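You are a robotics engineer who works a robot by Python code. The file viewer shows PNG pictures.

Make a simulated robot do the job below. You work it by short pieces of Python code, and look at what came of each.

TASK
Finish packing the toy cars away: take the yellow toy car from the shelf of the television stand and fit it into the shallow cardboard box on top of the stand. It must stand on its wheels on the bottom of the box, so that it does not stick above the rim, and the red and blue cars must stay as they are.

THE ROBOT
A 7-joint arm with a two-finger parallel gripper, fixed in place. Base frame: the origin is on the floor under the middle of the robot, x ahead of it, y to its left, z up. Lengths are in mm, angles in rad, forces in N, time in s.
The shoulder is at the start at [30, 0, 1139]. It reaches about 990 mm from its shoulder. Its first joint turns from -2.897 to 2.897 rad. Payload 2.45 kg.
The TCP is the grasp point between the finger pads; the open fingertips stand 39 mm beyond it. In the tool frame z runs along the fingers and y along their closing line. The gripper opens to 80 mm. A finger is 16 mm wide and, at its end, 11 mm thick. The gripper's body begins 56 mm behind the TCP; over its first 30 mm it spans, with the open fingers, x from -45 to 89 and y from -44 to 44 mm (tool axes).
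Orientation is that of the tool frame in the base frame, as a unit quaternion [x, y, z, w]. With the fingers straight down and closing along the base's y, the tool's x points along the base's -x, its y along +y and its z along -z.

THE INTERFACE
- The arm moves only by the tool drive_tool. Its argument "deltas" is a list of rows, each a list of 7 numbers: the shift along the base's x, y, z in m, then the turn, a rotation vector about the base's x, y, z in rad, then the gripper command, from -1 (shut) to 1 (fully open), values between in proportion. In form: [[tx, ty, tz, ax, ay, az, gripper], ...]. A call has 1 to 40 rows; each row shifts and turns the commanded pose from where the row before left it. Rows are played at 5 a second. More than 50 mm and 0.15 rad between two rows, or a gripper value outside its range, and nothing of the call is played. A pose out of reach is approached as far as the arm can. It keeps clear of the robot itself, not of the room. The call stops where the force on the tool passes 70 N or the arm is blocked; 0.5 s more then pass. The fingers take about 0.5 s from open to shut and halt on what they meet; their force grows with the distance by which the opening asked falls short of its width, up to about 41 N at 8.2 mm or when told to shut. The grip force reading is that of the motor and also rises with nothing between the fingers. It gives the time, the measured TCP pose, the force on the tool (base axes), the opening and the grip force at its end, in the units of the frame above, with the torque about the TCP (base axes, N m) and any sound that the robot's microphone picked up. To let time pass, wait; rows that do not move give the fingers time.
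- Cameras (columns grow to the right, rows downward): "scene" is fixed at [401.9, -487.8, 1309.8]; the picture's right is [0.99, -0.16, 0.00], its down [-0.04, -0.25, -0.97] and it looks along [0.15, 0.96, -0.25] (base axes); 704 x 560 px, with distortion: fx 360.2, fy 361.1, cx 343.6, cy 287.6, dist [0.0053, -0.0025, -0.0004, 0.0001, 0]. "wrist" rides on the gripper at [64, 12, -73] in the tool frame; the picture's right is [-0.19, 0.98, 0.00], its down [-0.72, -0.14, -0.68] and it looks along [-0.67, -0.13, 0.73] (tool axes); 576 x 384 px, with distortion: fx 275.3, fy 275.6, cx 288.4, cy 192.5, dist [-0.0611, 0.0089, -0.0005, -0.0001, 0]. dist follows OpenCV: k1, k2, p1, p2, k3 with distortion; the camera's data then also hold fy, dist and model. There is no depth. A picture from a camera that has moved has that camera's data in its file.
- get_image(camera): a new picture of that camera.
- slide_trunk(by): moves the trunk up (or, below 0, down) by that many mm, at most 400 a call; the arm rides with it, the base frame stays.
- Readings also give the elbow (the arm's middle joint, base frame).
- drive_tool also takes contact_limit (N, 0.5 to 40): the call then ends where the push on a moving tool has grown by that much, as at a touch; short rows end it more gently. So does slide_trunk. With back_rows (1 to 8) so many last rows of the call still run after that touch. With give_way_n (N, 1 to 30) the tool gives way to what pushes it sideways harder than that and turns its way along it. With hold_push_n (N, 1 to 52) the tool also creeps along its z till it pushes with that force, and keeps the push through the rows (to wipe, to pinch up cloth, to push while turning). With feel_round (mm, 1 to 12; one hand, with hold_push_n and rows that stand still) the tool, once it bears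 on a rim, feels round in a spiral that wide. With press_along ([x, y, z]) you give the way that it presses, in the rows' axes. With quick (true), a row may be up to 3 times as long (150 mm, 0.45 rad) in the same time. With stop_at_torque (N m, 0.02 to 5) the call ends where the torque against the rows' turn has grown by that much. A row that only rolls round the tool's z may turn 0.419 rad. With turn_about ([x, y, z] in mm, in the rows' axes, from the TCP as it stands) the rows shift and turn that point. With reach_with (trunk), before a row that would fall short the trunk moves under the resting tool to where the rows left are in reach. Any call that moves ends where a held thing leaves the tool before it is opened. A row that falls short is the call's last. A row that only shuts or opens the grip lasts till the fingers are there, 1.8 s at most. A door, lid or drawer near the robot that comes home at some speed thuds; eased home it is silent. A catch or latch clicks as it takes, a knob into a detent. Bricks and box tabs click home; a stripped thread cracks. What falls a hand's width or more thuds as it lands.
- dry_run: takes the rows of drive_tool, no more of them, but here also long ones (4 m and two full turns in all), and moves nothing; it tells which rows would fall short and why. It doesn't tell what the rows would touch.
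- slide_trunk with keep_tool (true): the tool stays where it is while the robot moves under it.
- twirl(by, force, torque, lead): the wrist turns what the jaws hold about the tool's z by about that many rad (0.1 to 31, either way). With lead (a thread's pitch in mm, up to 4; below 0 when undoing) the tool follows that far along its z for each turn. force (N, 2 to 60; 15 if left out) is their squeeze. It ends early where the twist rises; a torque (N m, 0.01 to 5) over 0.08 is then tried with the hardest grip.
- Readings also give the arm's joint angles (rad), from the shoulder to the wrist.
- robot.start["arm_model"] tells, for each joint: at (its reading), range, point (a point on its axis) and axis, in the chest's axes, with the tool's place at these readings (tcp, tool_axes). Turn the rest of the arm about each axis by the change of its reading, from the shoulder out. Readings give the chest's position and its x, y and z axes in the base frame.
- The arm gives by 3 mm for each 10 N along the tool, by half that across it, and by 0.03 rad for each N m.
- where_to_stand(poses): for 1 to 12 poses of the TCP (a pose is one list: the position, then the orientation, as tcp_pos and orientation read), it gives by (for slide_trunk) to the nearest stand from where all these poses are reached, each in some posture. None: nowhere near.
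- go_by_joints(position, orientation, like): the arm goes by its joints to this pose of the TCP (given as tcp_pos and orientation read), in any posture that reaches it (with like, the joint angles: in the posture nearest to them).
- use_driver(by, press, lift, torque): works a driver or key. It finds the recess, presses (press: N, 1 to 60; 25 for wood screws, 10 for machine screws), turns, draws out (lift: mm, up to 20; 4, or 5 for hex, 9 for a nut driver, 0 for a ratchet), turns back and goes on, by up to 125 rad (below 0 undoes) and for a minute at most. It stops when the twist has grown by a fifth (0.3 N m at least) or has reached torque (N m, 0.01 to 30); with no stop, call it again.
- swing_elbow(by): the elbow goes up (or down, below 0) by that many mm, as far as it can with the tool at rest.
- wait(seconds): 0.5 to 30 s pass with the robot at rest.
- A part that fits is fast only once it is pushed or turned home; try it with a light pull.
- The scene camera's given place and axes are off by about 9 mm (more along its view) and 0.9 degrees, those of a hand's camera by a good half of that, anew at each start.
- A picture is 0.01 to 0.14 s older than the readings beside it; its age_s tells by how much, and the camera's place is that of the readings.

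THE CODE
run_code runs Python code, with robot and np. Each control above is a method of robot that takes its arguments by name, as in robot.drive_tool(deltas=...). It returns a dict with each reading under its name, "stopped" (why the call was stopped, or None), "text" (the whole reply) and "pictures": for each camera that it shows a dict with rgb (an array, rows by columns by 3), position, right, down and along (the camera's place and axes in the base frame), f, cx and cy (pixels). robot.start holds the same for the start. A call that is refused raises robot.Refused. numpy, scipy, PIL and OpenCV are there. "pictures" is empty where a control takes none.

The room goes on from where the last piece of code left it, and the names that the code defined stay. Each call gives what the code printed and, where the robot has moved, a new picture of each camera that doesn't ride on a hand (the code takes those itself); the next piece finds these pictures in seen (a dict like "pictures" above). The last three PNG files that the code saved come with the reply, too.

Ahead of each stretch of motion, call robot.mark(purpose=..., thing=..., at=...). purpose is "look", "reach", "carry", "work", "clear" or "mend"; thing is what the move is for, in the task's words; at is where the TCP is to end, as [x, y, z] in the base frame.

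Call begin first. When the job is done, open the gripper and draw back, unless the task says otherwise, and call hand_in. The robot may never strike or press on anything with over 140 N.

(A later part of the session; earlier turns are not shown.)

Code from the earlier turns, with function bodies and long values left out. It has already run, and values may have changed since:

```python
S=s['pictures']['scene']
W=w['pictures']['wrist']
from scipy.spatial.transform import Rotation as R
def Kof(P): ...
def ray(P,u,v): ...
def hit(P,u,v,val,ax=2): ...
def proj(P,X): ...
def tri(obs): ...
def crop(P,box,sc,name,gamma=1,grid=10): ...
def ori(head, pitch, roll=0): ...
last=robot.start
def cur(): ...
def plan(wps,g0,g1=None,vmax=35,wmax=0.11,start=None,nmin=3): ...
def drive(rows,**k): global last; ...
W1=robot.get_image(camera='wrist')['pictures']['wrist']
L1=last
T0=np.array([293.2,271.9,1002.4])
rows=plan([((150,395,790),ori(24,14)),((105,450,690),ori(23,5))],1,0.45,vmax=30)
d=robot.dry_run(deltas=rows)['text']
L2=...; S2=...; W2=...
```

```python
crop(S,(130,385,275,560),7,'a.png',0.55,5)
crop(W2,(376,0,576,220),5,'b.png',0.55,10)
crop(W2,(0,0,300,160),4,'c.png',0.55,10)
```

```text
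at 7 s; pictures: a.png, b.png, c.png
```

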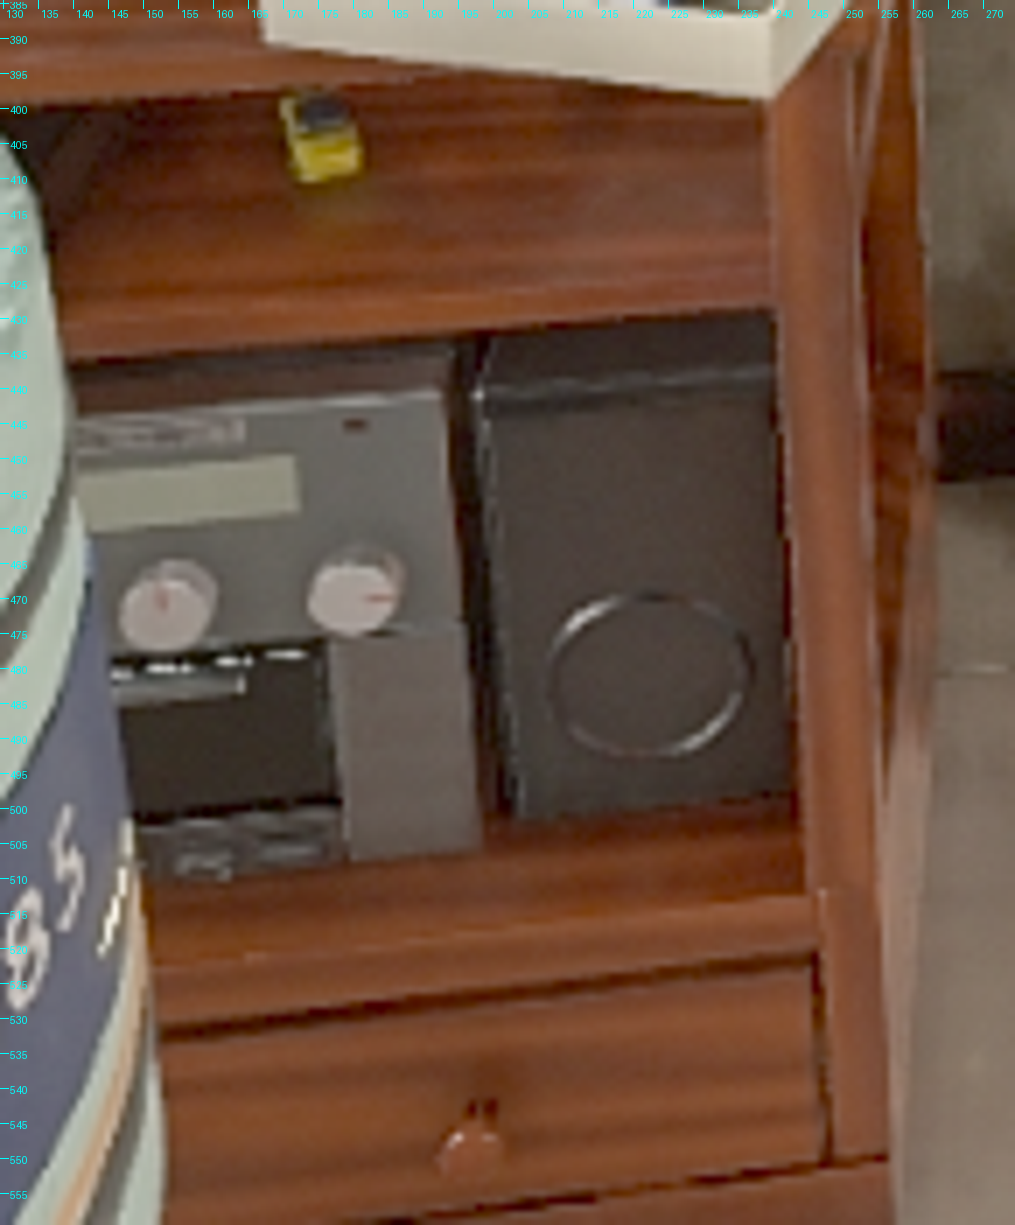

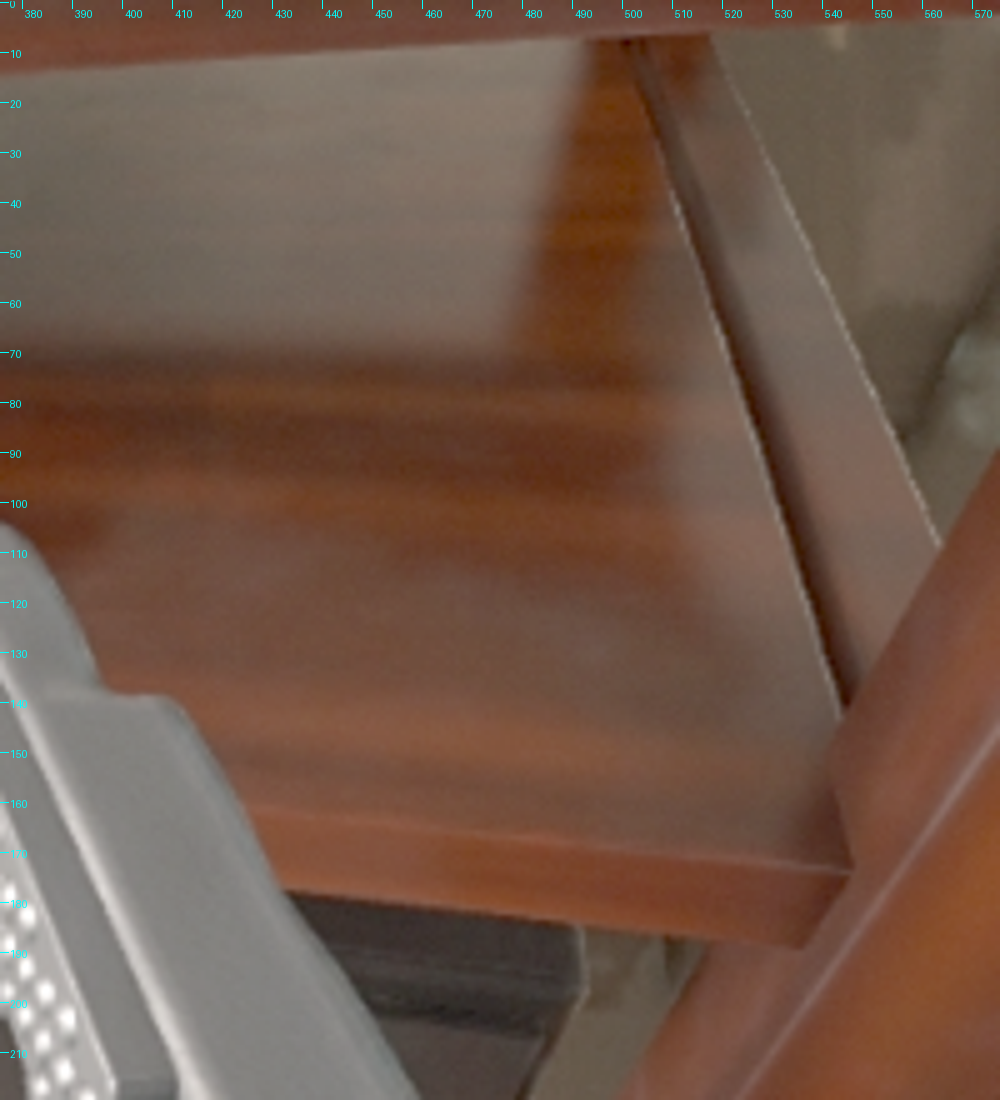

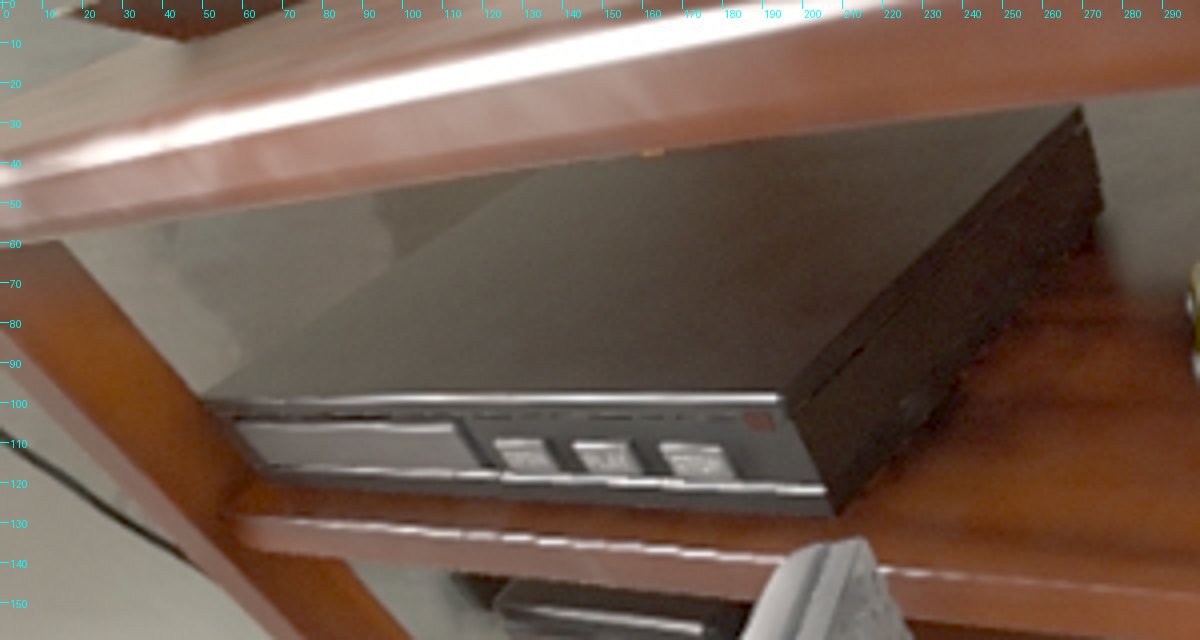

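```python
from scipy.optimize import least_squares
from scipy.ndimage import map_coordinates, gaussian_filter
views={'S':(S,None),'W0':(W,robot.start),'W1':(W1,L1),'W2':(W2,L2)}
pts={
'led':{'S':(180.2,445.2),'W1':(303.3,132.7),'W2':(322.3,183.5)},
'dTR':{'S':(171.6,449.6),'W1':(292.5,134.1),'W2':(303.3,187.5)},
'dBR':{'S':(172.4,457.8),'W1':(294.3,141.3),'W2':(307,201.8)},
'dTL':{'W1':(244.7,124.5),'W2':(233.8,177.3)},
'dBL':{'W1':(248.3,132.1),'W2':(239.8,190.5)},
'hBR':{'S':(198.4,505.9),'W1':(327.3,182.3),'W2':(355.5,272.5)},
'kR':{'S':(183.5,469.9),'W1':(308.7,158.5),'W2':(329.8,229.5)},
'kM':{'S':(152.6,470.4),'W1':(271.3,148.7),'W2':(271.8,214)},
'dkR':{'S':(196.6,548.5),'W1':(324.1,215.7)},
'dkL':{'W1':(229.9,189.3),'W2':(216.5,282)},
'leg':{'S':(256.2,549.8),'W1':(383.9,231.5)},
'drTR':{'S':(245.9,521.4),'W1':(379.1,218.1)},
'ring':{'S':(222.4,481.1),'W1':(358.3,175.7)},
'shLR':{'S':(240.4,428.6),'W2':(536.1,189.3)},
'plBR':{'W1':(230.7,101.1),'W2':(208.5,128.5)},
'plLED':{'W1':(219.1,89.3),'W2':(189.3,104.8)},
'divT':{'W1':(270.1,188.5),'W2':(270,280.8)},
'divB':{'W1':(278.5,201.7),'W2':(283.3,302)},
'tile':{'W1':(251.1,201.3),'W2':(246.5,299)},
'bFLt':{'S':(166.2,379.8),'W1':(252.8,49.7)},
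'bFLb':{'S':(167.3,390.5),'W1':(261,73)},
'carL':{'S':(172.5,410.6),'W2':(302,96.5)},
'carR':{'S':(180.9,409.5),'W2':(323,92.5)},
}
def edge_refine(P,u,v,r=3):
    a=(P['rgb']/255.)**0.6
    vs=np.arange(v-r,v+r+.01,.1)
    pr=np.stack([np.mean([map_coordinates(a[...,c],[vs,np.full_like(vs,u+du)],order=3) for du in (-2,-1,0,1,2)],0) for c in range(3)],1)
    g=np.linalg.norm(np.gradient(gaussian_filter(pr,(5,0),mode='nearest'),axis=0),axis=1)
    return (u,round(float(vs[np.argmax(g)]),1))
lines={
'toplow':{'W2':[(376,14),(450,9.3),(560,3.5),(25,57),(100,45),(200,32.5),(290,23)],'W1':[(230,79.3),(275,85),(160,70.5),(200,75.5),(120,65)],'S':[(140,399),(155,398),(165,397.3),(186,395.5)]},
'shlow':{'W2':[(440,178),(485,183.5),(240,155),(355,168.5),(170,148)],'W1':[(180,108),(205,111.5),(340,138),(375,145)],'S':[(143,435.6),(165,434),(195,431.7),(235,429)]},
'shtop':{'W2':[(435,162.3),(500,169.5),(535,173),(225,142.3),(130,134),(180,138.2)],'W1':[(160,98.5),(178,101.8),(196,104.7)]},
}
for k in ('toplow','shlow'):
    for vn in lines[k]: lines[k][vn]=[edge_refine(views[vn][0],*p) for p in lines[k][vn]]
print(lines)
def adj(P,c):
    M=np.stack([P['right'],P['down'],P['along']],1)
    M2=M@R.from_rotvec(c[3:6]).as_matrix()
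    Q=dict(P);Q['position']=P['position']+M@c[:3];Q['right'],Q['down'],Q['along']=M2.T
    return Q
def BA(extra=None):
    names=list(pts); ln=list(lines); wn=[v for v in views if v!='S']
    X0=[tri([(views[v][0],*uv) for v,uv in pts[n].items()])[0] for n in names]
    x0=np.r_[np.zeros(12),np.zeros(6*len(wn)),0,565,705,580,580,580,600,np.ravel(X0)]
    o=12+6*len(wn)
    def unpack(x):
        C={'S':adj(S,x[:6])}
        for i,v in enumerate(wn): C[v]=adj(views[v][0],x[6:12]+x[12+6*i:18+6*i])
        return C,x[o],dict(zip(ln,x[o+1:o+7].reshape(3,2))),dict(zip(names,x[o+7:].reshape(-1,3)))
    def res(x):
        C,yaw,Ls,X=unpack(x)
        r=[x[:3]/[5,5,9],x[3:6]/0.011,x[6:9]/3.2,x[9:12]/0.006,(x[12:o].reshape(-1,6)/[.4,.4,.4,.001,.001,.001]).ravel()]
        for n in names:
            for v,uv in pts[n].items(): r.append((proj(C[v],X[n])[0]-uv)/0.5)
        dl=np.array([np.cos(yaw),np.sin(yaw),0])
        for n in ln:
            A=np.array([0,*Ls[n]])
            for v,l in lines[n].items():
                nn=np.cross(A-C[v]['position'],dl);nn/=np.linalg.norm(nn)
                r.append([ray(C[v],*uv)@nn*C[v]['f']/0.5 for uv in l])
        r.append([(Ls['shlow'][0]-Ls['shtop'][0])/1,X['tile'][2]/4,(X['plBR'][2]-Ls['shtop'][1])/2])
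        r.append((X['bFLt']-X['bFLb'])[:2]/1.)
        r.append([(X['dTR']-X['dTL'])[2]/.5,(X['dBR']-X['dBL'])[2]/.5])
        r.append((proj(C['S'],T0+[0,-46,-39])[0]-(235.5,365.8))/1);r.append((proj(C['S'],T0+[0,46,-39])[0]-(240.3,348))/1)
        if extra: r.append(extra(C,Ls,X))
        return np.concatenate([np.ravel(a) for a in r])
    s=least_squares(res,x0,loss='soft_l1',f_scale=2,x_scale='jac')
    sd=np.sqrt(np.diag(np.linalg.inv(s.jac.T@s.jac)))
    print('cost',s.cost,len(s.fun)-len(x0),'cam',s.x[:12]); C,yaw,Ls,X=unpack(s.x)
    print('yaw',yaw,Ls,sd[o+1:o+7])
    for i,n in enumerate(names): print(n,X[n].round(1),sd[o+7+3*i:o+10+3*i].round(1),[(proj(C[v],X[n])[0]-uv).round(1) for v,uv in pts[n].items()])
    return s.x,C,yaw,Ls,X
xs,C,yaw,Ls,X=BA()
```

```text
{'toplow': {'W2': [(376, 14.3), (450, 9.4), (560, 2.9), (25, 56.5), (100, 46.2), (200, 33.1), (290, 22.1)], 'W1': [(230, 79.4), (275, 85.6), (160, 69.9), (200, 75.1), (120, 65.0)], 'S': [(140, 399.2), (155, 398.3), (165, 397.5), (186, 393.1)]}, 'shlow': {'W2': [(440, 178.5), (485, 183.6), (240, 155.6), (355, 168.6), (170, 148.0)], 'W1': [(180, 108.9), (205, 111.9), (340, 138.0), (375, 145.2)], 'S': [(143, 435.6), (165, 433.8), (195, 431.7), (235, 428.6)]}, 'shtop': {'W2': [(435, 162.3), (500, 169.5), (535, 173), (225, 142.3), (130, 134), (180, 138.2)], 'W1': [(160, 98.5), (178, 101.8), (196, 104.7)]}}
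cost 24.102820630594948 77 cam [ 2.151 -0.34  -0.333  0.006  0.002 -0.022  0.64  -0.304  2.11  -0.002
 -0.006  0.011]
yaw 0.005187967210053699 {'toplow': array([561.982, 706.968]), 'shlow': array([589.045, 561.938]), 'shtop': array([589.579, 580.234])} [2.531 2.128 3.32  2.88  3.29  2.798]
led [ 37.2 629.7 486.2] [3.  4.7 4.8] [array([0.1, 0.1]), array([0.1, 0.1]), array([-0.1, -0.1])]
dTR [  8.3 628.7 472.7] [3.1 4.4 4.4] [array([-0.1,  0.1]), array([-0.6, -0.1]), array([0.4, 0. ])]
dBR [  7.7 629.7 439.5] [3.1 4.6 4.8] [array([-0.1,  0.1]), array([-0. ,  0.1]), array([ 0.1, -0.1])]
dTL [-111.2  627.9  472.7] [4.  4.3 4.4] [array([0. , 0.2]), array([-0. , -0.1])]
dBL [-113.3  628.5  439.5] [4.1 4.5 4.8] [array([0.2, 0. ]), array([-0.1, -0. ])]
hBR [ 76.2 631.9 230.9] [3.1 5.4 6.9] [array([ 0., -0.]), array([0.3, 0.2]), array([-0.2, -0.1])]
kR [ 44.7 612.9 401.9] [3.  4.7 5.4] [array([-0.,  0.]), array([0.1, 0.1]), array([-0.1, -0.1])]
kM [-52.  612.  412.5] [3.6 4.5 5.1] [array([-0.1, -0.2]), array([-0.1, -0.3]), array([0.1, 0.3])]
dkR [ 79.9 558.6 125.7] [3.5 5.8 7.8] [array([0.3, 0. ]), array([-0.3, -0. ])]
dkL [-279.8  559.2  109.4] [18.5  8.8 29.7] [array([-0.1,  0.2]), array([ 0.1, -0.1])]
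leg [275.3 579.   64.3] [3.3 6.4 8.9] [array([-0.,  0.]), array([ 0., -0.])]
drTR [244.3 579.  195.1] [3.1 5.7 7.3] [array([-0.1,  0. ]), array([ 0.1, -0. ])]
ring [162.8 635.2 322.7] [3.  5.6 6.4] [array([-0.1,  0. ]), array([0.1, 0. ])]
shLR [242.2 589.9 563.2] [2.6 4.2 3.6] [array([ 0.2, -0.7]), array([-0.1,  0.1])]
plBR [-96.  612.  580.3] [3.4 3.5 3. ] [array([-0.2,  0.1]), array([ 0.1, -0. ])]
plLED [-103.7  608.3  616.7] [3.5 3.3 2.8] [array([-0.2,  0.1]), array([ 0.1, -0. ])]
divT [-94.4 572.3 211.7] [20.6 16.2 48.5] [array([-0.1,  0.1]), array([ 0.1, -0.1])]
divB [-163.4  625.7 -117.8] [ 88.2  68.2 255.9] [array([ 0., -0.]), array([-0.,  0.])]
tile [-231.5  567.8   -0.2] [4.1 5.1 4. ] [array([ 0.4, -0.6]), array([-0.3,  0.4])]
bFLt [ 39.5 558.8 767.7] [2.5 3.6 3. ] [array([-0.1, -0.2]), array([-0. ,  0.1])]
bFLb [ 39.3 558.6 731.7] [2.5 3.6 3.2] [array([-0.1,  0. ]), array([ 0.1, -0. ])]
carL [  4.9 685.6 582.5] [ 7.3 15.6  9.6] [array([-0. ,  0.5]), array([ 0. , -0.2])]
carR [ 33.7 684.2 588.9] [11.9 32.2 19. ] [array([ 0.2, -0.4]), array([-0.1,  0.1])]
at 7 s; pictures: none, as the robot has not moved
```

```python
lines['toplow']['S']=lines['toplow']['S'][:3]
c2=C['W2'];c1=C['W1'];cs=C['S']
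zs=Ls['shtop'][1]
for n,uv,h in [('near bot L',(302.5,96.7),3),('near bot R',(323,92.5),3),('hood L',(300.5,89),14),('hood R',(322.5,84.5),14),('cab base L',(301,79),15),('cab base R',(318.5,75.5),15),('roof near L',(300.5,73),22),('roof near R',(317,69.5),22),('roof far L',(300,64),22),('roof far R',(315.5,61.5),22),('wheel nL',(298.7,91),6),('wheel fL',(296.8,75.5),6),('wheel nR',(325,86),6),('wheel fR',(321.5,71),6)]:
    print(n,hit(c2,*uv,zs+h).round(1))
zb=733
for n,uv,h in [('red nL',(307.5,57),15),('red nR',(326,65),15),('red fL',(339,20.5),15),('red fR',(357,27),15),('red w n',(334,64.5),6),('red w f',(354.3,40),6),('roof nL',(317,41),22),('roof nR',(332,47),22),('roof fL',(330.5,26),22),('roof fR',(345,31),22)]:
    print(n,hit(c1,*uv,zb+h).round(1))
print('box rim',[hit(cs,*uv,767.7).round(1) for uv in [(166.2,379.8),(239.5,386.6),(277.3,342.8),(219,337.7)]])
print('rim W1',[hit(c1,*uv,767.7).round(1) for uv in [(252.8,49.7),(376,103),(450,137),(519,25),(298,0)]])
print('top far right',hit(cs,262.5,331,731),hit(c1,480,110,728))
# finger geometry in tool frame
def toolcam(P,L):
    Rm=R.from_quat(L['orientation']).inv();Q=dict(P);Q['position']=Rm.apply(P['position']-np.array(L['tcp_pos']))
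    for k in('right','down','along'):Q[k]=Rm.apply(P[k])
    return Q
ct=toolcam(c2,L2);print(ct['position'])
print('gap57',[hit(ct,*uv,8,0).round(1) for uv in [(353.5,106),(362,104),(375,104.5),(396,138),(410,139),(399,216),(409,215),(214,134),(198,136.5),(180,175),(167,181),(166,248),(100,330)]])
print('gap80',[hit(ct,*uv,8,0).round(1) for uv in [(377.5,94),(403,93),(422,121),(435,122),(435,189),(195,131),(141,235),(76,305),(538,252)]])
for name,uv,y in [('cam tip',(191,300),2),('cam low',(198.5,308),0),('cam top',(201,290.5),27),('cam in',(208,299),0),('cable',(199,287),12),('body L',(220.5,321.5),-44),('body R',(245,321.5),-44),('body top',(221,299),-44),('dark low',(257.5,314),-15),('dark top',(257.5,295),15),('ring L',(217.3,283),0),('ring R',(250,283),0),('blk L',(212.5,277),0),('blk R',(253,277),0),('j6 L',(206.3,246),0),('j6 R',(257.5,246),0)]:
    Xx=hit(cs,*uv,T0[1]+y,1)-T0
    print(name,'tool x',-Xx[0].round(),'z',-Xx[2].round())
crop(S2,(140,370,290,500),8,'a.png',0.55,5)
```

```text
near bot L [  6.4 683.6 583.2]
near bot R [ 30.1 694.3 583.2]
hood L [  6.  682.8 594.2]
hood R [ 30.9 693.8 594.2]
cab base L [ -1.5 705.9 595.2]
cab base R [ 19.4 714.6 595.2]
roof near L [ -1.7 708.  602.2]
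roof near R [ 17.7 716.6 602.2]
roof far L [-11.7 733.5 602.2]
roof far R [  8.4 739.5 602.2]
wheel nL [ -1.3 692.  586.2]
wheel fL [-19.3 733.1 586.2]
wheel nR [ 30.  704.7 586.2]
wheel fR [ 13.1 745.1 586.2]
red nL [ 97.8 577.  748. ]
red nR [122.9 568.6 748. ]
red fL [117.8 641.7 748. ]
red fR [142.3 633.3 748. ]
red w n [128.8 579.6 739. ]
red w f [142.1 621.9 739. ]
roof nL [104.2 596.  755. ]
roof nR [124.3 589.2 755. ]
roof fL [112.9 622.3 755. ]
roof fR [132.2 616.3 755. ]
box rim [array([ 40. , 557.8, 767.7]), array([260.2, 492.2, 767.7]), array([361.1, 806.9, 767.7]), array([136.2, 880.4, 767.7])]
rim W1 [array([ 39.4, 558.9, 767.7]), array([190.2, 511.9, 767.7]), array([258.7, 490.4, 767.7]), array([305.6, 636.8, 767.7]), array([ 65. , 647. , 767.7])]
top far right [ 291.029 1033.32   731.   ] [292.077 557.947 728.   ]
[ 62.104  12.637 -71.839]
gap57 [array([ 8. , 28.4, 32.1]), array([ 8. , 31.9, 32.4]), array([ 8. , 36.6, 30.1]), array([ 8. , 37.5,  5.2]), array([ 8. , 41.5,  3.4]), array([  8. ,  29. , -27.3]), array([  8. ,  31.4, -27.5]), array([  8., -31.,  31.]), array([  8. , -38.6,  31.6]), array([  8. , -38.9,   5.4]), array([  8. , -43.4,   3.2]), array([  8. , -33. , -27.6]), array([  8. , -42.7, -49.2])]
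gap80 [array([ 8. , 39.6, 38.7]), array([ 8. , 49.1, 35.5]), array([ 8. , 48.5, 12.6]), array([ 8. , 52.2, 10.7]), array([  8. ,  40.3, -20.2]), array([  8. , -41.5,  37.3]), array([  8. , -43.5, -21.5]), array([  8. , -53.7, -42.5]), array([  8. ,  52.8, -41.8])]
cam tip tool x 89.0 z -92.0
cam low tool x 75.0 z -74.0
cam top tool x 74.0 z -105.0
cam in tool x 55.0 z -94.0
cable tool x 74.0 z -117.0
body L tool x 24.0 z -59.0
body R tool x -23.0 z -57.0
body top tool x 21.0 z -105.0
dark low tool x -46.0 z -63.0
dark top tool x -45.0 z -96.0
ring L tool x 34.0 z -128.0
ring R tool x -32.0 z -127.0
blk L tool x 43.0 z -141.0
blk R tool x -39.0 z -140.0
j6 L tool x 51.0 z -205.0
j6 R tool x -50.0 z -205.0
at 7 s; pictures: a.png
```

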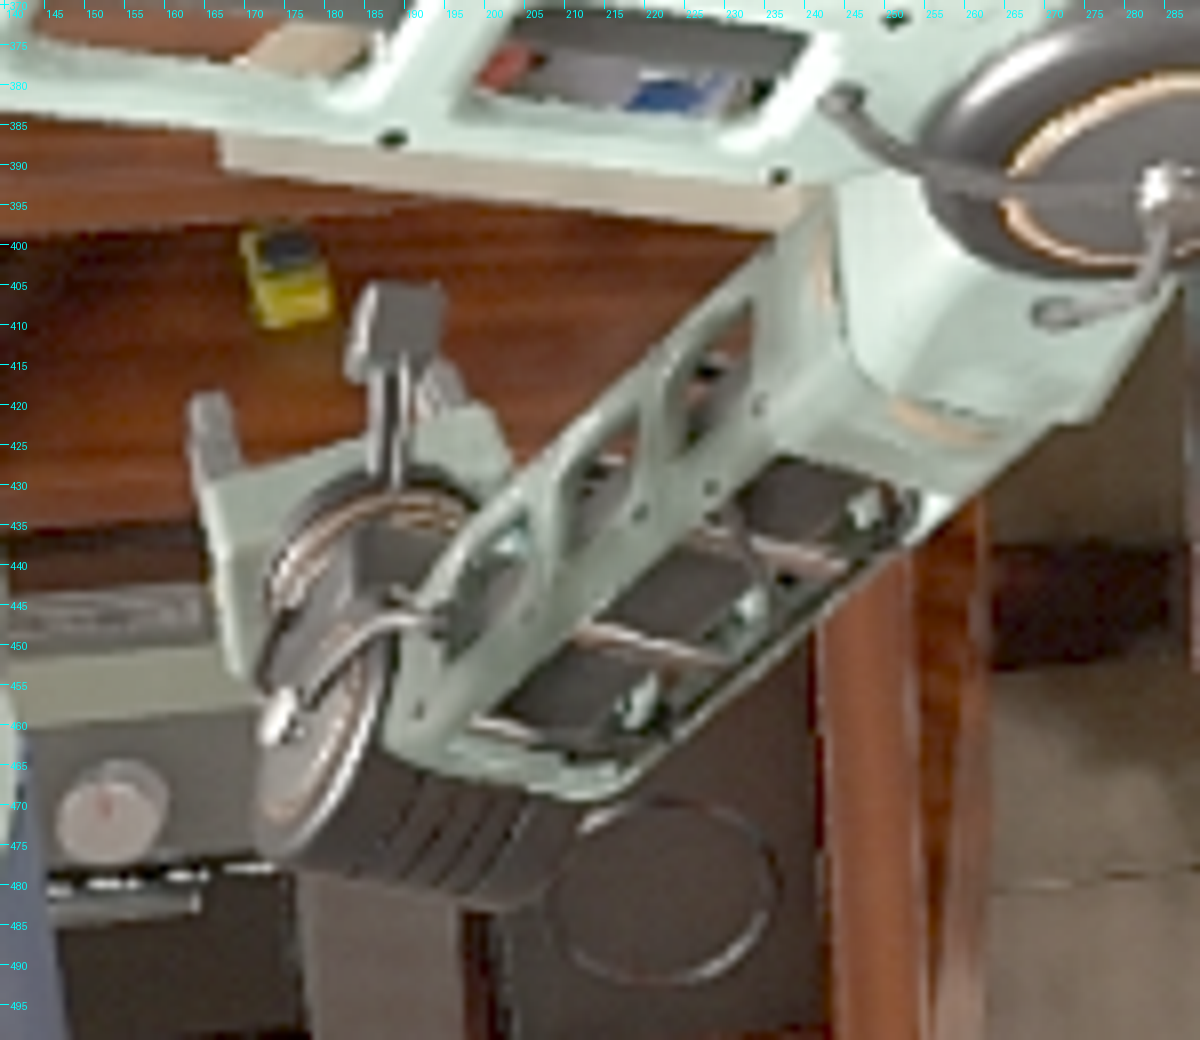

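```python
def tcp_from_tip(tip,Rm,back=0): return np.array(tip,float)-Rm.apply([0,0,29.5+back])
Rg=ori(22,17,180)
G=tcp_from_tip([11.8,704.1,590.5],Rg); E=tcp_from_tip([11.8,704.1,590.5],Rg,150)
print(G,E)
p0,_=cur()
wp=[((p0+E)/2,ori(22.5,11,90)),(E,Rg)]
rows=plan(wp,0.45,vmax=30,wmax=0.14)
print(len(rows),np.abs(np.linalg.norm(np.array(rows)[:,3:6],axis=1)).max()); print(robot.dry_run(deltas=rows)['text'])
Rp=ori(-17,44,180)
full=plan(wp+[(G,Rg),(E+[10,-70,25],Rg),((110,470,830),ori(10,25,180)),((170,660,830),Rp),((200,740,762),Rp)],0.45,vmax=50,wmax=0.3)
print(len(full)); print(robot.dry_run(deltas=full)['text'])
```

```text
[ 22.368 677.943 599.125] [ 76.104 544.943 642.981]
25 0.1370839340496207
every row is in reach
30
would fall short: row 25, 26, 27, 28, 29, 30 (row 25: joint 5, 7 at its end (1 is at the shoulder); short by 47.0 mm and 0.122 rad; another posture of the arm reaches the last pose; with reach_with the robot looks for a place from which the rows are in reach)
at 7 s; pictures: scene
```

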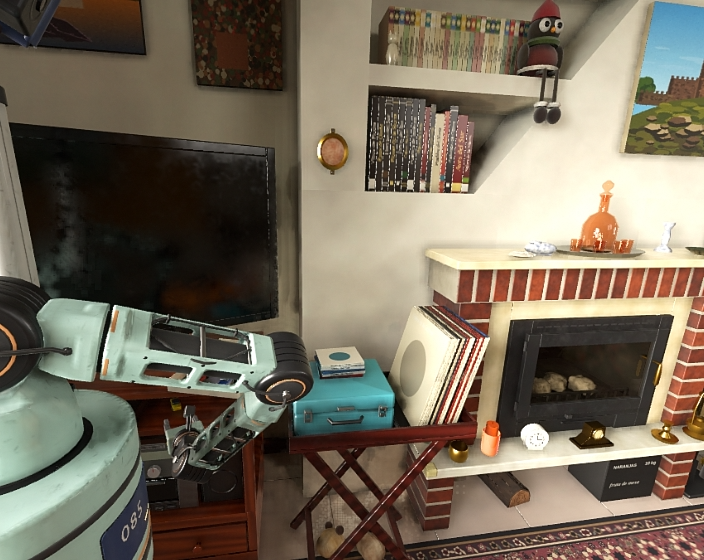

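```python
AM=robot.start['arm_model'];qa=np.array(AM['at']);PT=np.array(AM['point']);AX=np.array(AM['axis']);AX/=np.linalg.norm(AX,axis=1)[:,None];RG=np.array(AM['range'])
def fk(q,chest=(1.3,-.5,1138)):
    Rm=np.eye(3);t=np.zeros(3);P=[];A=[]
    for i in range(7):
        P.append(Rm@PT[i]+t);A.append(Rm@AX[i])
        Ri=R.from_rotvec(AX[i]*(q[i]-qa[i])).as_matrix()
        t=t+Rm@(PT[i]-Ri@PT[i]);Rm=Rm@Ri
    return Rm@AM['tcp']+t+chest,R.from_matrix(Rm@np.array(AM['tool_axes']).T),np.array(P)+chest,np.array(A)
q=np.array(last['joint angles']);f=fk(q);print(f[0],f[1].as_quat(),f[2][3])
def follow(q,rows,chest=(1.3,-.5,1138),sub=6,pr=3):
    q=np.array(q,float);p,r,_,_=fk(q,chest);out=[]
    for k,row in enumerate(rows):
        for s in range(sub):
            p=p+np.array(row[:3])*1000/sub;r=R.from_rotvec(np.array(row[3:6])/sub)*r
            for it in range(2):
                pp,rr,P,A=fk(q,chest)
                J=np.vstack([np.cross(A,pp-P).T/1000,A.T]);e=np.r_[(p-pp)/1000,(r*rr.inv()).as_rotvec()]
                q=q+J.T@np.linalg.solve(J@J.T+1e-5*np.eye(6),e)
        out.append(q.copy())
        if pr and (k%pr==0 or k==len(rows)-1): print(k+1,p.round(),q.round(2),fk(q,chest)[2][3].round())
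    return out
print('check model on last move'); follow(L1['joint angles'],plan([((150,395,790),ori(24,14)),((105,450,690),ori(23,5))],1,start=(np.array(L1['tcp_pos']),R.from_quat(L1['orientation']))),pr=50)
o=follow(q,full,pr=1)
```

```text
[105.787 448.602 690.335] [ 0.407  0.614  0.375 -0.563] [388.087 137.755 998.917]
check model on last move
1 [178. 367. 890.] [-0.12  1.1   0.58  2.44  1.93  0.7  -0.49] [ 402.   66. 1294.]
9 [105. 450. 691.] [-0.32  1.84  0.52  1.87  1.71  0.96 -0.6 ] [388. 137. 999.]
1 [105. 452. 689.] [-0.32  1.84  0.52  1.87  1.73  0.96 -0.51] [387. 137. 996.]
2 [103. 457. 686.] [-0.31  1.86  0.54  1.86  1.74  0.93 -0.34] [386. 136. 991.]
3 [101. 466. 681.] [-0.31  1.88  0.57  1.85  1.77  0.89 -0.07] [384. 134. 984.]
4 [ 98. 475. 677.] [-0.3   1.9   0.6   1.83  1.79  0.83  0.2 ] [381. 132. 978.]
5 [ 95. 484. 673.] [-0.29  1.92  0.64  1.82  1.8   0.77  0.48] [379. 129. 971.]
6 [ 93. 493. 668.] [-0.29  1.94  0.67  1.8   1.8   0.71  0.76] [376. 127. 963.]
7 [ 90. 501. 664.] [-0.27  1.97  0.71  1.78  1.81  0.66  1.02] [372. 122. 953.]
8 [ 88. 508. 660.] [-0.25  2.01  0.74  1.77  1.84  0.6   1.26] [368. 115. 940.]
9 [ 86. 515. 657.] [-0.23  2.05  0.79  1.76  1.88  0.53  1.49] [363. 106. 927.]
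10 [ 84. 523. 653.] [-0.2   2.1   0.83  1.74  1.91  0.45  1.71] [356.  97. 912.]
11 [ 81. 534. 648.] [-0.18  2.16  0.89  1.71  1.95  0.36  1.91] [345.  88. 894.]
12 [ 76. 550. 640.] [-0.19  2.22  0.96  1.66  1.98  0.28  2.05] [329.  89. 875.]
13 [ 56. 600. 623.] [-0.33  2.3   1.1   1.49  1.92  0.23  2.1 ] [294. 128. 854.]
14 [ 32. 657. 605.] [-0.53  2.42  1.35  1.26  1.63  0.12  2.32] [238. 165. 829.]
15 [ 24. 676. 599.] [-0.63  2.38  1.35  1.18  1.52  0.17  2.5 ] [230. 192. 839.]
16 [ 33. 642. 605.] [-0.47  2.43  1.32  1.31  1.74  0.11  2.17] [242. 149. 824.]
17 [ 49. 582. 619.] [-0.28  2.33  1.07  1.53  1.95  0.23  2.03] [293. 111. 847.]
18 [ 68. 519. 637.] [-0.11  2.23  0.9   1.73  2.    0.29  1.98] [331.  62. 869.]
19 [ 84. 478. 659.] [-0.    2.15  0.82  1.86  2.02  0.32  1.96] [355.  28. 893.]
20 [ 93. 472. 693.] [-0.05  2.02  0.79  1.98  2.22  0.45  1.88] [382.  46. 937.]
21 [100. 470. 757.] [-0.12  1.84  0.81  2.16  2.5   0.63  1.79] [ 409.   74. 1005.]
22 [106. 469. 814.] [-0.16  1.69  0.87  2.29  2.71  0.76  1.76] [ 421.   93. 1066.]
23 [115. 471. 830.] [-0.19  1.62  0.9   2.33  2.86  0.85  1.76] [ 421.  107. 1093.]
24 [128. 503. 830.] [-0.29  1.58  0.96  2.27  3.07  0.92  1.78] [ 411.  145. 1113.]
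25 [144. 560. 830.] [-0.41  1.53  1.02  2.12  3.3   0.93  1.78] [ 390.  193. 1134.]
26 [160. 621. 830.] [-0.55  1.49  1.04  1.93  3.55  0.9   1.75] [ 360.  239. 1152.]
27 [175. 668. 829.] [-0.65  1.47  1.04  1.74  3.75  0.87  1.69] [ 333.  272. 1160.]
28 [189. 705. 803.] [-0.71  1.52  1.02  1.57  3.77  0.78  1.63] [ 317.  290. 1138.]
29 [197. 728. 776.] [-0.76  1.58  1.    1.43  3.77  0.72  1.6 ] [ 302.  303. 1115.]
30 [202. 739. 762.] [-0.78  1.61  0.99  1.36  3.78  0.69  1.58] [ 294.  309. 1103.]
at 7 s; pictures: none, as the robot has not moved
```

```python
def ik(p,r,q0,w=0.02,chest=(1.3,-.5,1138)):
    def f(q):
        pp,rr,_,_=fk(q,chest);return np.r_[(pp-p)/10,(r*rr.inv()).as_rotvec()*30,(q-q0)*w]
    return least_squares(f,np.clip(q0,RG[:,0]+.11,RG[:,1]-.11),bounds=(RG[:,0]+.1,RG[:,1]-.1)).x
qE=ik(E,Rg,np.array([-.45,1.9,.6,1.65,-1.2,-.55,-.8]));print(qE,fk(qE)[2][3])
def jrows(q0,q1,n,g):
    v=np.minimum(np.minimum(np.arange(1,n+1),np.arange(n,0,-1))/3.,1);t=np.r_[0,np.cumsum(v)]/v.sum()
    F=[fk(q0+(q1-q0)*s) for s in t]
    return [[*map(float,(F[i+1][0]-F[i][0])/1000),*map(float,(F[i+1][1]*F[i][1].inv()).as_rotvec()),g] for i in range(n)],F
jr,F=jrows(q,qE,28,.45)
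for f in F[::2]:
    z=f[1].apply([0,0,1]);print(f[0].round(),'head',np.degrees(np.arctan2(-z[0],z[1])).round(),'pitch',np.degrees(-np.arcsin(z[2])).round(),'cam',(f[0]+f[1].apply([85,14,-88])).round(),'wrist',f[2][5].round())
print(np.linalg.norm(np.array(jr)[:,3:6],axis=1).max())
o=follow(q,jr,pr=2)
rest=plan([(G,Rg),(E+[10,-70,25],Rg),((110,470,830),ori(10,25,180)),((170,660,830),Rp),((200,740,762),Rp)],0.45,vmax=95,wmax=0.5,start=(E,Rg))
print(len(rest)); print(robot.dry_run(deltas=jr+rest)['text'])
```

```text
[-0.443  1.948  0.736  1.678 -1.141 -0.635 -0.761] [350.71  180.405 961.95 ]
[106. 449. 690.] head 23.0 pitch 5.0 cam [150. 380. 782.] wrist [184. 261. 707.]
[ 85. 443. 690.] head 29.0 pitch 5.0 cam [131. 377. 783.] wrist [183. 266. 707.]
[ 49. 428. 685.] head 40.0 pitch 6.0 cam [ 97. 366. 780.] wrist [181. 274. 706.]
[ 23. 411. 673.] head 50.0 pitch 9.0 cam [ 68. 350. 770.] wrist [178. 282. 705.]
[  7. 394. 654.] head 58.0 pitch 14.0 cam [ 46. 332. 753.] wrist [175. 291. 705.]
[  2. 382. 631.] head 64.0 pitch 21.0 cam [ 32. 315. 730.] wrist [173. 299. 704.]
[  5. 377. 607.] head 67.0 pitch 28.0 cam [ 26. 302. 702.] wrist [170. 307. 704.]
[ 16. 382. 585.] head 66.0 pitch 35.0 cam [ 28. 296. 672.] wrist [167. 315. 703.]
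[ 31. 396. 568.] head 61.0 pitch 41.0 cam [ 36. 298. 642.] wrist [165. 323. 703.]
[ 47. 419. 559.] head 52.0 pitch 45.0 cam [ 49. 309. 615.] wrist [162. 331. 703.]
[ 63. 448. 560.] head 41.0 pitch 44.0 cam [ 64. 329. 594.] wrist [159. 338. 703.]
[ 74. 479. 572.] head 32.0 pitch 40.0 cam [ 79. 356. 581.] wrist [156. 346. 702.]
[ 80. 509. 594.] head 25.0 pitch 32.0 cam [ 92. 388. 576.] wrist [153. 353. 702.]
[ 79. 535. 625.] head 22.0 pitch 22.0 cam [101. 422. 581.] wrist [151. 361. 703.]
[ 76. 545. 643.] head 22.0 pitch 17.0 cam [104. 439. 587.] wrist [149. 364. 703.]
0.13492293971492367
1 [ 99. 447. 691.] [-0.33  1.83  0.51  1.87  1.69  0.97 -0.6 ] [ 387.  143. 1001.]
3 [ 66. 437. 689.] [-0.41  1.8   0.47  1.86  1.57  0.95 -0.62] [ 378.  171. 1012.]
5 [ 35. 420. 680.] [-0.5   1.77  0.43  1.84  1.45  0.91 -0.68] [ 366.  202. 1024.]
7 [ 14. 402. 664.] [-0.58  1.74  0.4   1.83  1.36  0.86 -0.79] [ 351.  229. 1034.]
9 [  3. 387. 643.] [-0.65  1.72  0.37  1.81  1.31  0.78 -0.93] [ 338.  249. 1040.]
11 [  2. 379. 619.] [-0.69  1.71  0.36  1.8   1.29  0.67 -1.11] [ 328.  262. 1044.]
13 [ 10. 379. 595.] [-0.69  1.72  0.37  1.78  1.32  0.53 -1.35] [ 326.  264. 1042.]
15 [ 23. 388. 576.] [-0.64  1.75  0.43  1.77  1.4   0.36 -1.69] [ 335.  249. 1032.]
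17 [ 39. 407. 563.] [-0.55  1.81  0.53  1.75  1.74  0.19 -2.34] [ 351.  217. 1010.]
19 [ 55. 433. 558.] [-0.73  1.73  0.41  1.74  2.07  0.43 -2.71] [ 316.  274. 1040.]
21 [ 69. 463. 565.] [-0.83  1.69  0.34  1.72  2.22  0.62 -2.96] [ 291.  301. 1052.]
23 [ 78. 494. 582.] [-0.88  1.68  0.31  1.71  2.29  0.8  -3.17] [ 276.  315. 1057.]
25 [ 80. 523. 608.] [-0.91  1.67  0.31  1.69  2.29  0.97 -3.36] [ 268.  321. 1059.]
27 [ 77. 542. 637.] [-0.92  1.67  0.31  1.68  2.26  1.11 -3.49] [ 264.  325. 1059.]
28 [ 76. 545. 643.] [-0.92  1.67  0.31  1.68  2.24  1.14 -3.51] [ 263.  325. 1059.]
11
every row is in reach
at 7 s; pictures: scene
```

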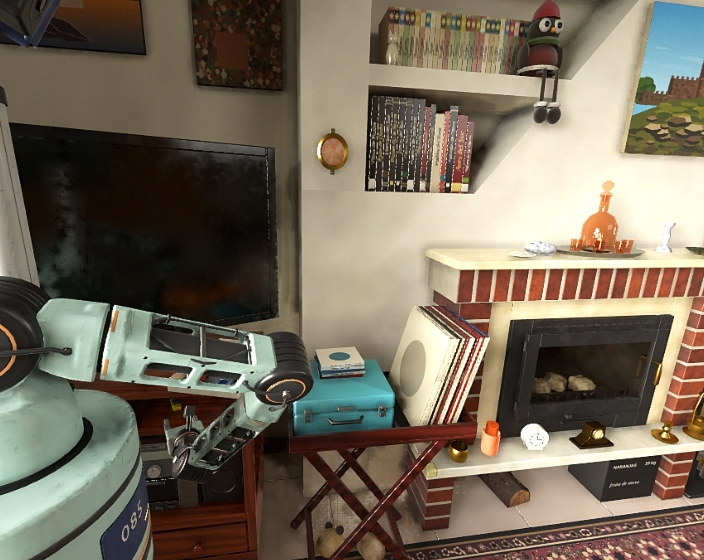

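```python
for nm,mid,hm,pm in [('straight',(p0+E)/2,22.5,11),('dip20',(80,480,650),28,22),('dip30',(70,470,630),32,30),('dip38',(60,455,610),38,38)]:
    rr=plan([(mid,ori(hm,pm,-90)),(E,Rg)],0.45,vmax=30,wmax=0.14)
    print(nm,len(rr),robot.dry_run(deltas=rr)['text'],'|',robot.dry_run(deltas=rr+rest)['text'])
    follow(q,rr,pr=100)
```

```text
straight 25 would fall short: row 24 (row 24: the arm would meet the robot's body; short by 3.0 mm and 0.087 rad; another posture of the arm reaches the last pose; with reach_with the robot looks for a place from which the rows are in reach) | would fall short: row 24, 25, 26, 27, 28, 29, 30, 31, 32, 33, 34, 35, 36 (row 24: the arm would meet the robot's body; short by 4.0 mm and 0.105 rad; another posture of the arm reaches the last pose; with reach_with the robot looks for a place from which the rows are in reach)
1 [105. 450. 690.] [-0.33  1.83  0.51  1.87  1.72  0.97 -0.64] [ 387.  140. 1000.]
25 [ 78. 544. 643.] [-0.94  1.67  0.29  1.68  2.25  1.15 -3.5 ] [ 259.  328. 1061.]
dip20 25 would fall short: row 24 (row 24: the arm would meet the robot's body; short by 5.0 mm and 0.087 rad; another posture of the arm reaches the last pose; with reach_with the robot looks for a place from which the rows are in reach) | would fall short: row 24, 25, 26, 27, 28, 29, 30, 31, 32, 33, 34, 35, 36 (row 24: the arm would meet the robot's body; short by 6.0 mm and 0.122 rad; another posture of the arm reaches the last pose; with reach_with the robot looks for a place from which the rows are in reach)
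1 [105. 449. 689.] [-0.33  1.83  0.51  1.87  1.71  0.97 -0.64] [ 387.  141. 1000.]
25 [ 78. 544. 643.] [-1.01  1.65  0.22  1.68  2.3   1.22 -3.44] [ 236.  345. 1069.]
dip30 25 would fall short: row 24, 25 (row 24: the arm would meet the robot's body; short by 6.0 mm and 0.087 rad; another posture of the arm reaches the last pose; with reach_with the robot looks for a place from which the rows are in reach) | would fall short: row 24, 25, 26, 27, 28, 29, 30, 31, 32, 33, 34, 35, 36 (row 24: the arm would meet the robot's body; short by 9.0 mm and 0.122 rad; another posture of the arm reaches the last pose; with reach_with the robot looks for a place from which the rows are in reach)
1 [104. 449. 688.] [-0.33  1.83  0.51  1.86  1.71  0.97 -0.63] [ 387.  141. 1000.]
25 [ 78. 544. 643.] [-1.09  1.63  0.15  1.68  2.34  1.28 -3.38] [ 213.  358. 1074.]
dip38 26 would fall short: row 24, 25, 26 (row 24: the arm would meet the robot's body; short by 6.0 mm and 0.052 rad; another posture of the arm reaches the last pose; with reach_with the robot looks for a place from which the rows are in reach) | would fall short: row 24, 25, 26, 27, 28, 29, 30, 31, 32, 33, 34, 35, 36, 37 (row 24: the arm would meet the robot's body; short by 6.0 mm and 0.052 rad; another posture of the arm reaches the last pose; with reach_with the robot looks for a place from which the rows are in reach)
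1 [104. 449. 687.] [-0.33  1.83  0.51  1.86  1.71  0.96 -0.63] [387. 142. 999.]
26 [ 78. 544. 643.] [-1.15  1.63  0.09  1.68  2.39  1.33 -3.33] [ 192.  369. 1077.]
at 7 s; pictures: scene
```

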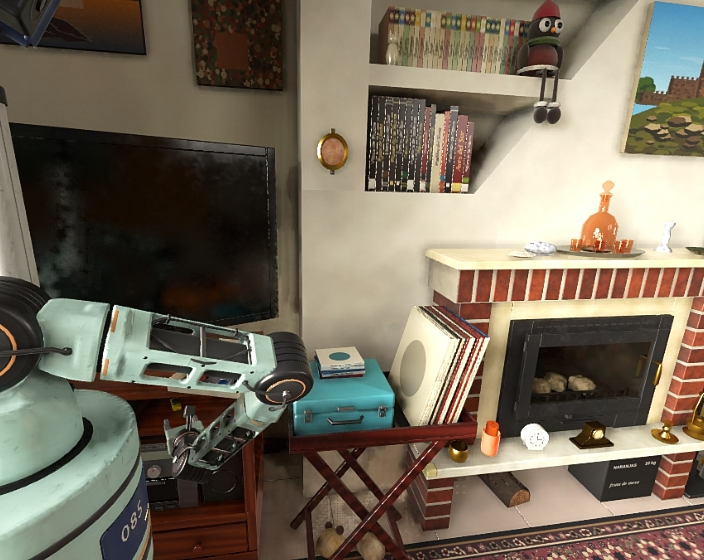

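```python
for n in (26,27,28,29):
    for seed in ([-.45,1.9,.6,1.65,-1.2,-.55,-.8],[-.7,1.75,.4,1.65,-1.0,-.85,-.6]):
        qe=ik(E,Rg,np.array(seed)); j2,_=jrows(q,qe,n,.45)
        print(n,qe.round(2),robot.dry_run(deltas=j2+rest)['text'][:150])
# which branch? a further roll either way should be free on the flipped one
zz=Rg.apply([0,0,1])
for a in (-1.8,3.0): print(a,robot.dry_run(deltas=jr+[[0,0,0,*map(float,zz*a),.45]])['text'][:200])
```

```text
26 [-0.44  1.95  0.74  1.68 -1.14 -0.64 -0.76] every row is in reach
26 [-0.7   1.77  0.51  1.68 -1.02 -0.93 -0.54] every row is in reach
27 [-0.44  1.95  0.74  1.68 -1.14 -0.64 -0.76] every row is in reach
27 [-0.7   1.77  0.51  1.68 -1.02 -0.93 -0.54] every row is in reach
28 [-0.44  1.95  0.74  1.68 -1.14 -0.64 -0.76] every row is in reach
28 [-0.7   1.77  0.51  1.68 -1.02 -0.93 -0.54] every row is in reach
29 [-0.44  1.95  0.74  1.68 -1.14 -0.64 -0.76] every row is in reach
29 [-0.7   1.77  0.51  1.68 -1.02 -0.93 -0.54] every row is in reach
-1.8 every row is in reach
3.0 every row is in reach
at 7 s; pictures: scene
```

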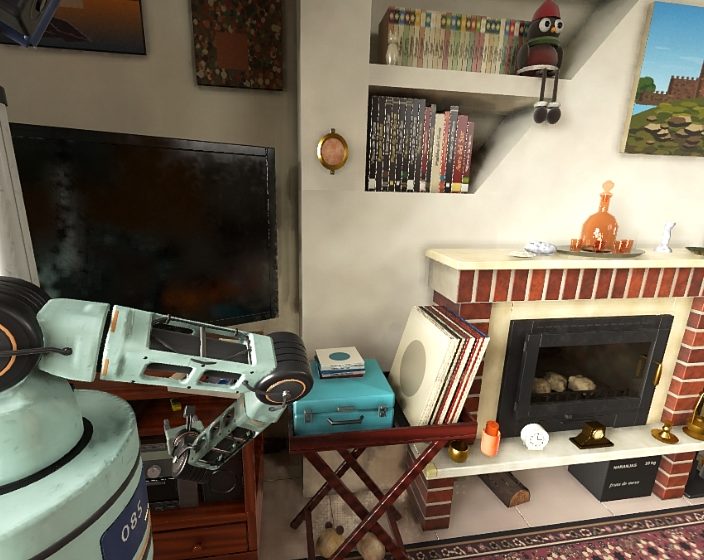

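```python
robot.mark(purpose='reach',thing='yellow toy car',at=[float(a) for a in E.round()])
drive(jr)
W3=robot.get_image(camera='wrist')['pictures']['wrist']; S3=robot.get_image(camera='scene')['pictures']['scene']
L3=last
crop(W3,(0,0,576,384),2,'w.png',0.7,20)
crop(S3,(130,370,260,480),8,'a.png',0.55,5)
```

```text
time: 13.4
tcp_pos: [73.4, 546.1, 645.4]
orientation: [0.664, -0.45, -0.494, -0.335]
wrist_force: [0.2, 0.0, 1.4]
wrist_torque: [0.0, -0.01, 0.0]
finger_gap: 57.3
finger_force: 0.0
joint angles: [-0.344, 2.04, 0.82, 1.677, -1.168, -0.513, -0.866]
elbow: [349.4, 143.5, 930.4]
joints allow a turn about the tool's z of: [3.84, -2.967]
trunk travel left (down, up): [-167.0, 373.0]
chest position: [1.2, -0.4, 1138.4]
chest axes: [[1.0, 0.0, -0.0003], [0.0, 1.0, -0.0001], [0.0003, 0.0001, 1.0]]
at 13 s; pictures: scene, w.png, a.png
```

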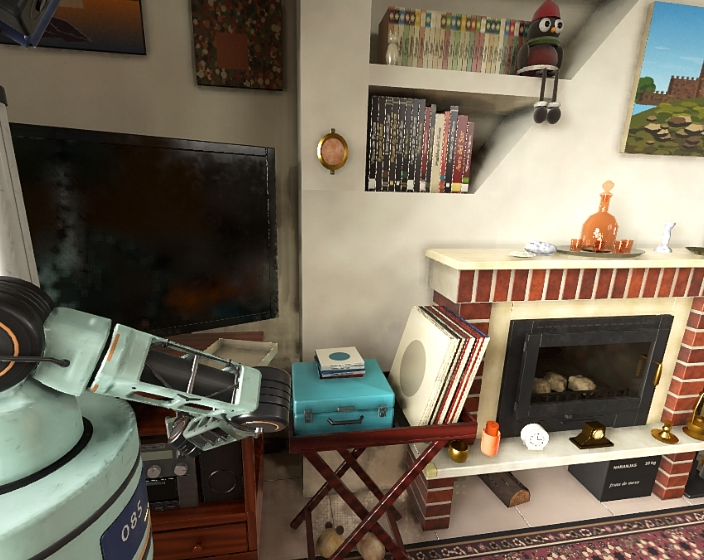

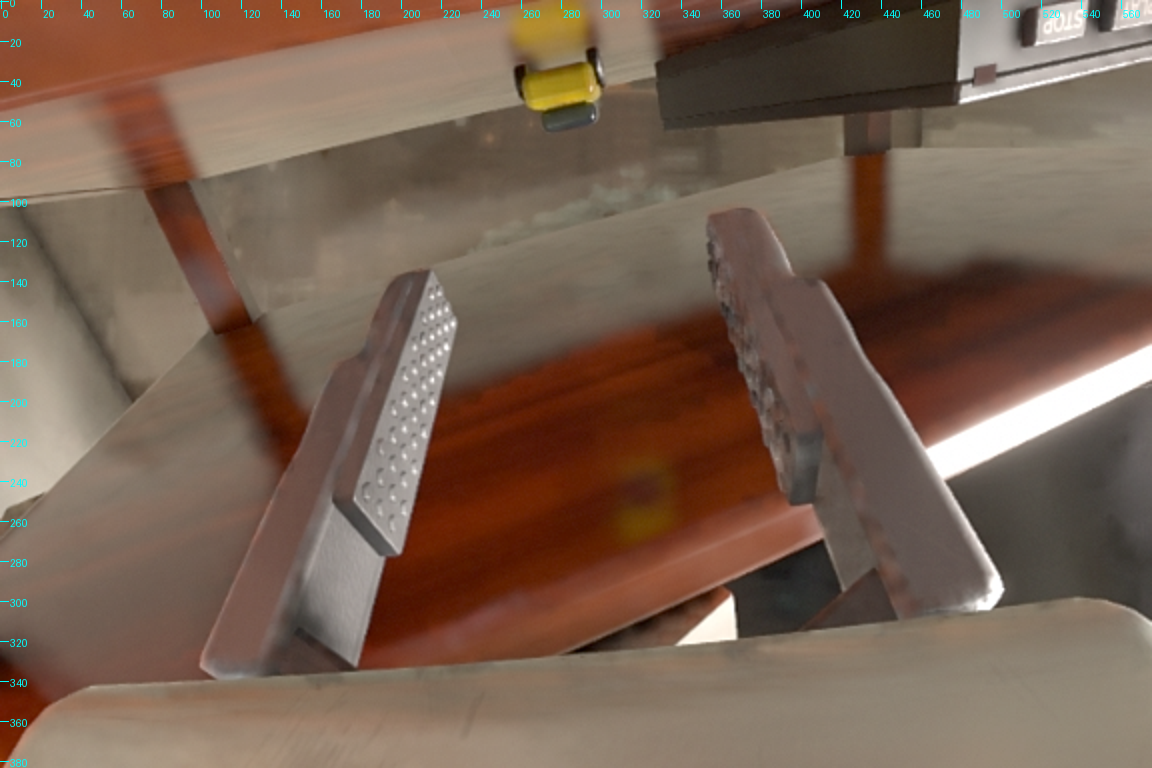

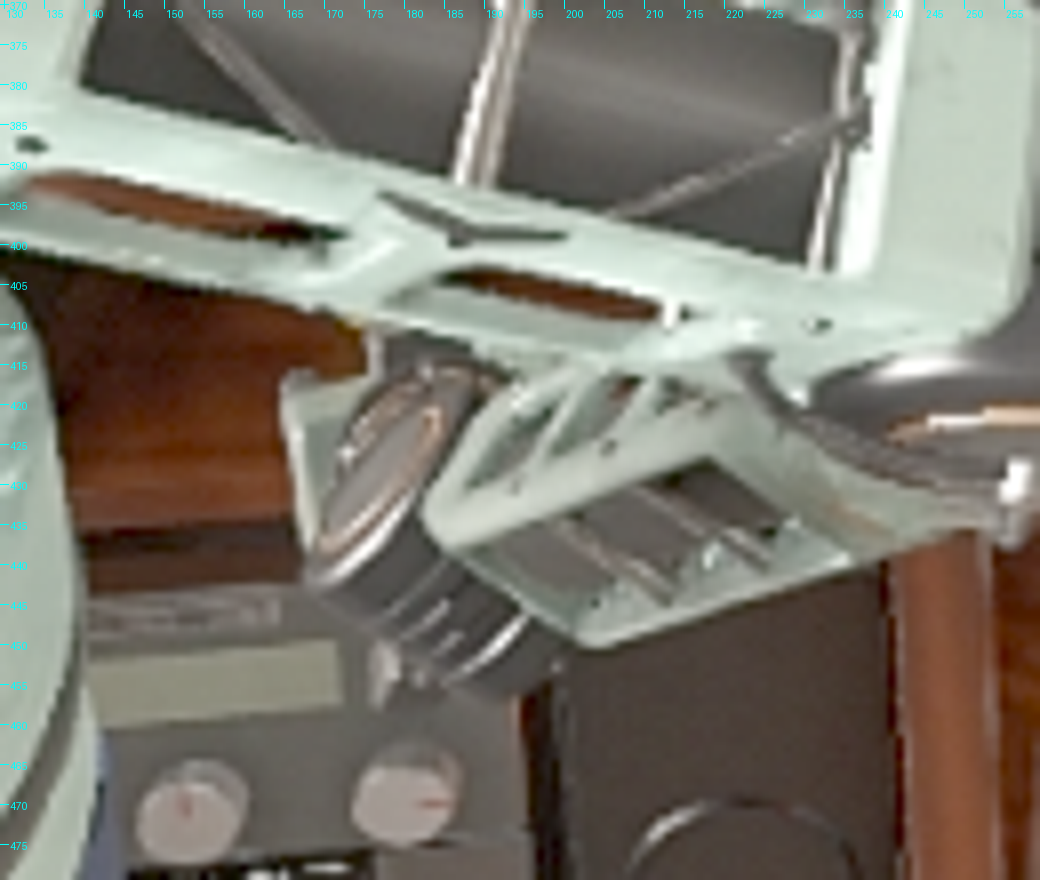

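```python
crop(W3,(245,10,315,75),16,'a.png',0.6,5)
crop(W3,(316,0,576,100),5,'b.png',0.6,10)
crop(W3,(0,0,260,180),5,'c.png',0.8,10)
c3=adj(W3,xs[6:12])
for n in ('plLED','bFLb','plBR','carL','carR'): print(n,proj(c3,X[n]))
for n in Ls: print(n,proj(c3,[[x,Ls[n][0]+yaw*x,Ls[n][1]] for x in (-150,-50,0,50,100,150,200)]).round(1).tolist())
```

```text
plLED [[498.425  38.716]]
bFLb [[370.973 300.303]]
plBR [[488.888 -22.121]]
carL [[300.348  26.186]]
carR [[267.089  42.01 ]]
toplow [[593.4, 163.0], [491.2, 208.6], [425.2, 237.3], [346.6, 270.3], [254.8, 307.3], [151.6, 347.2], [39.8, 388.6]]
shlow [[597.9, -81.4], [466.4, -71.8], [379.1, -65.0], [270.9, -53.8], [140.1, -34.9], [-11.4, -7.4], [-205.5, 19.1]]
shtop [[588.9, -42.1], [464.5, -27.4], [381.8, -16.8], [280.2, -1.4], [158.4, 20.9], [19.4, 51.2], [-141.0, 86.1]]
at 13 s; pictures: a.png, b.png, c.png
```

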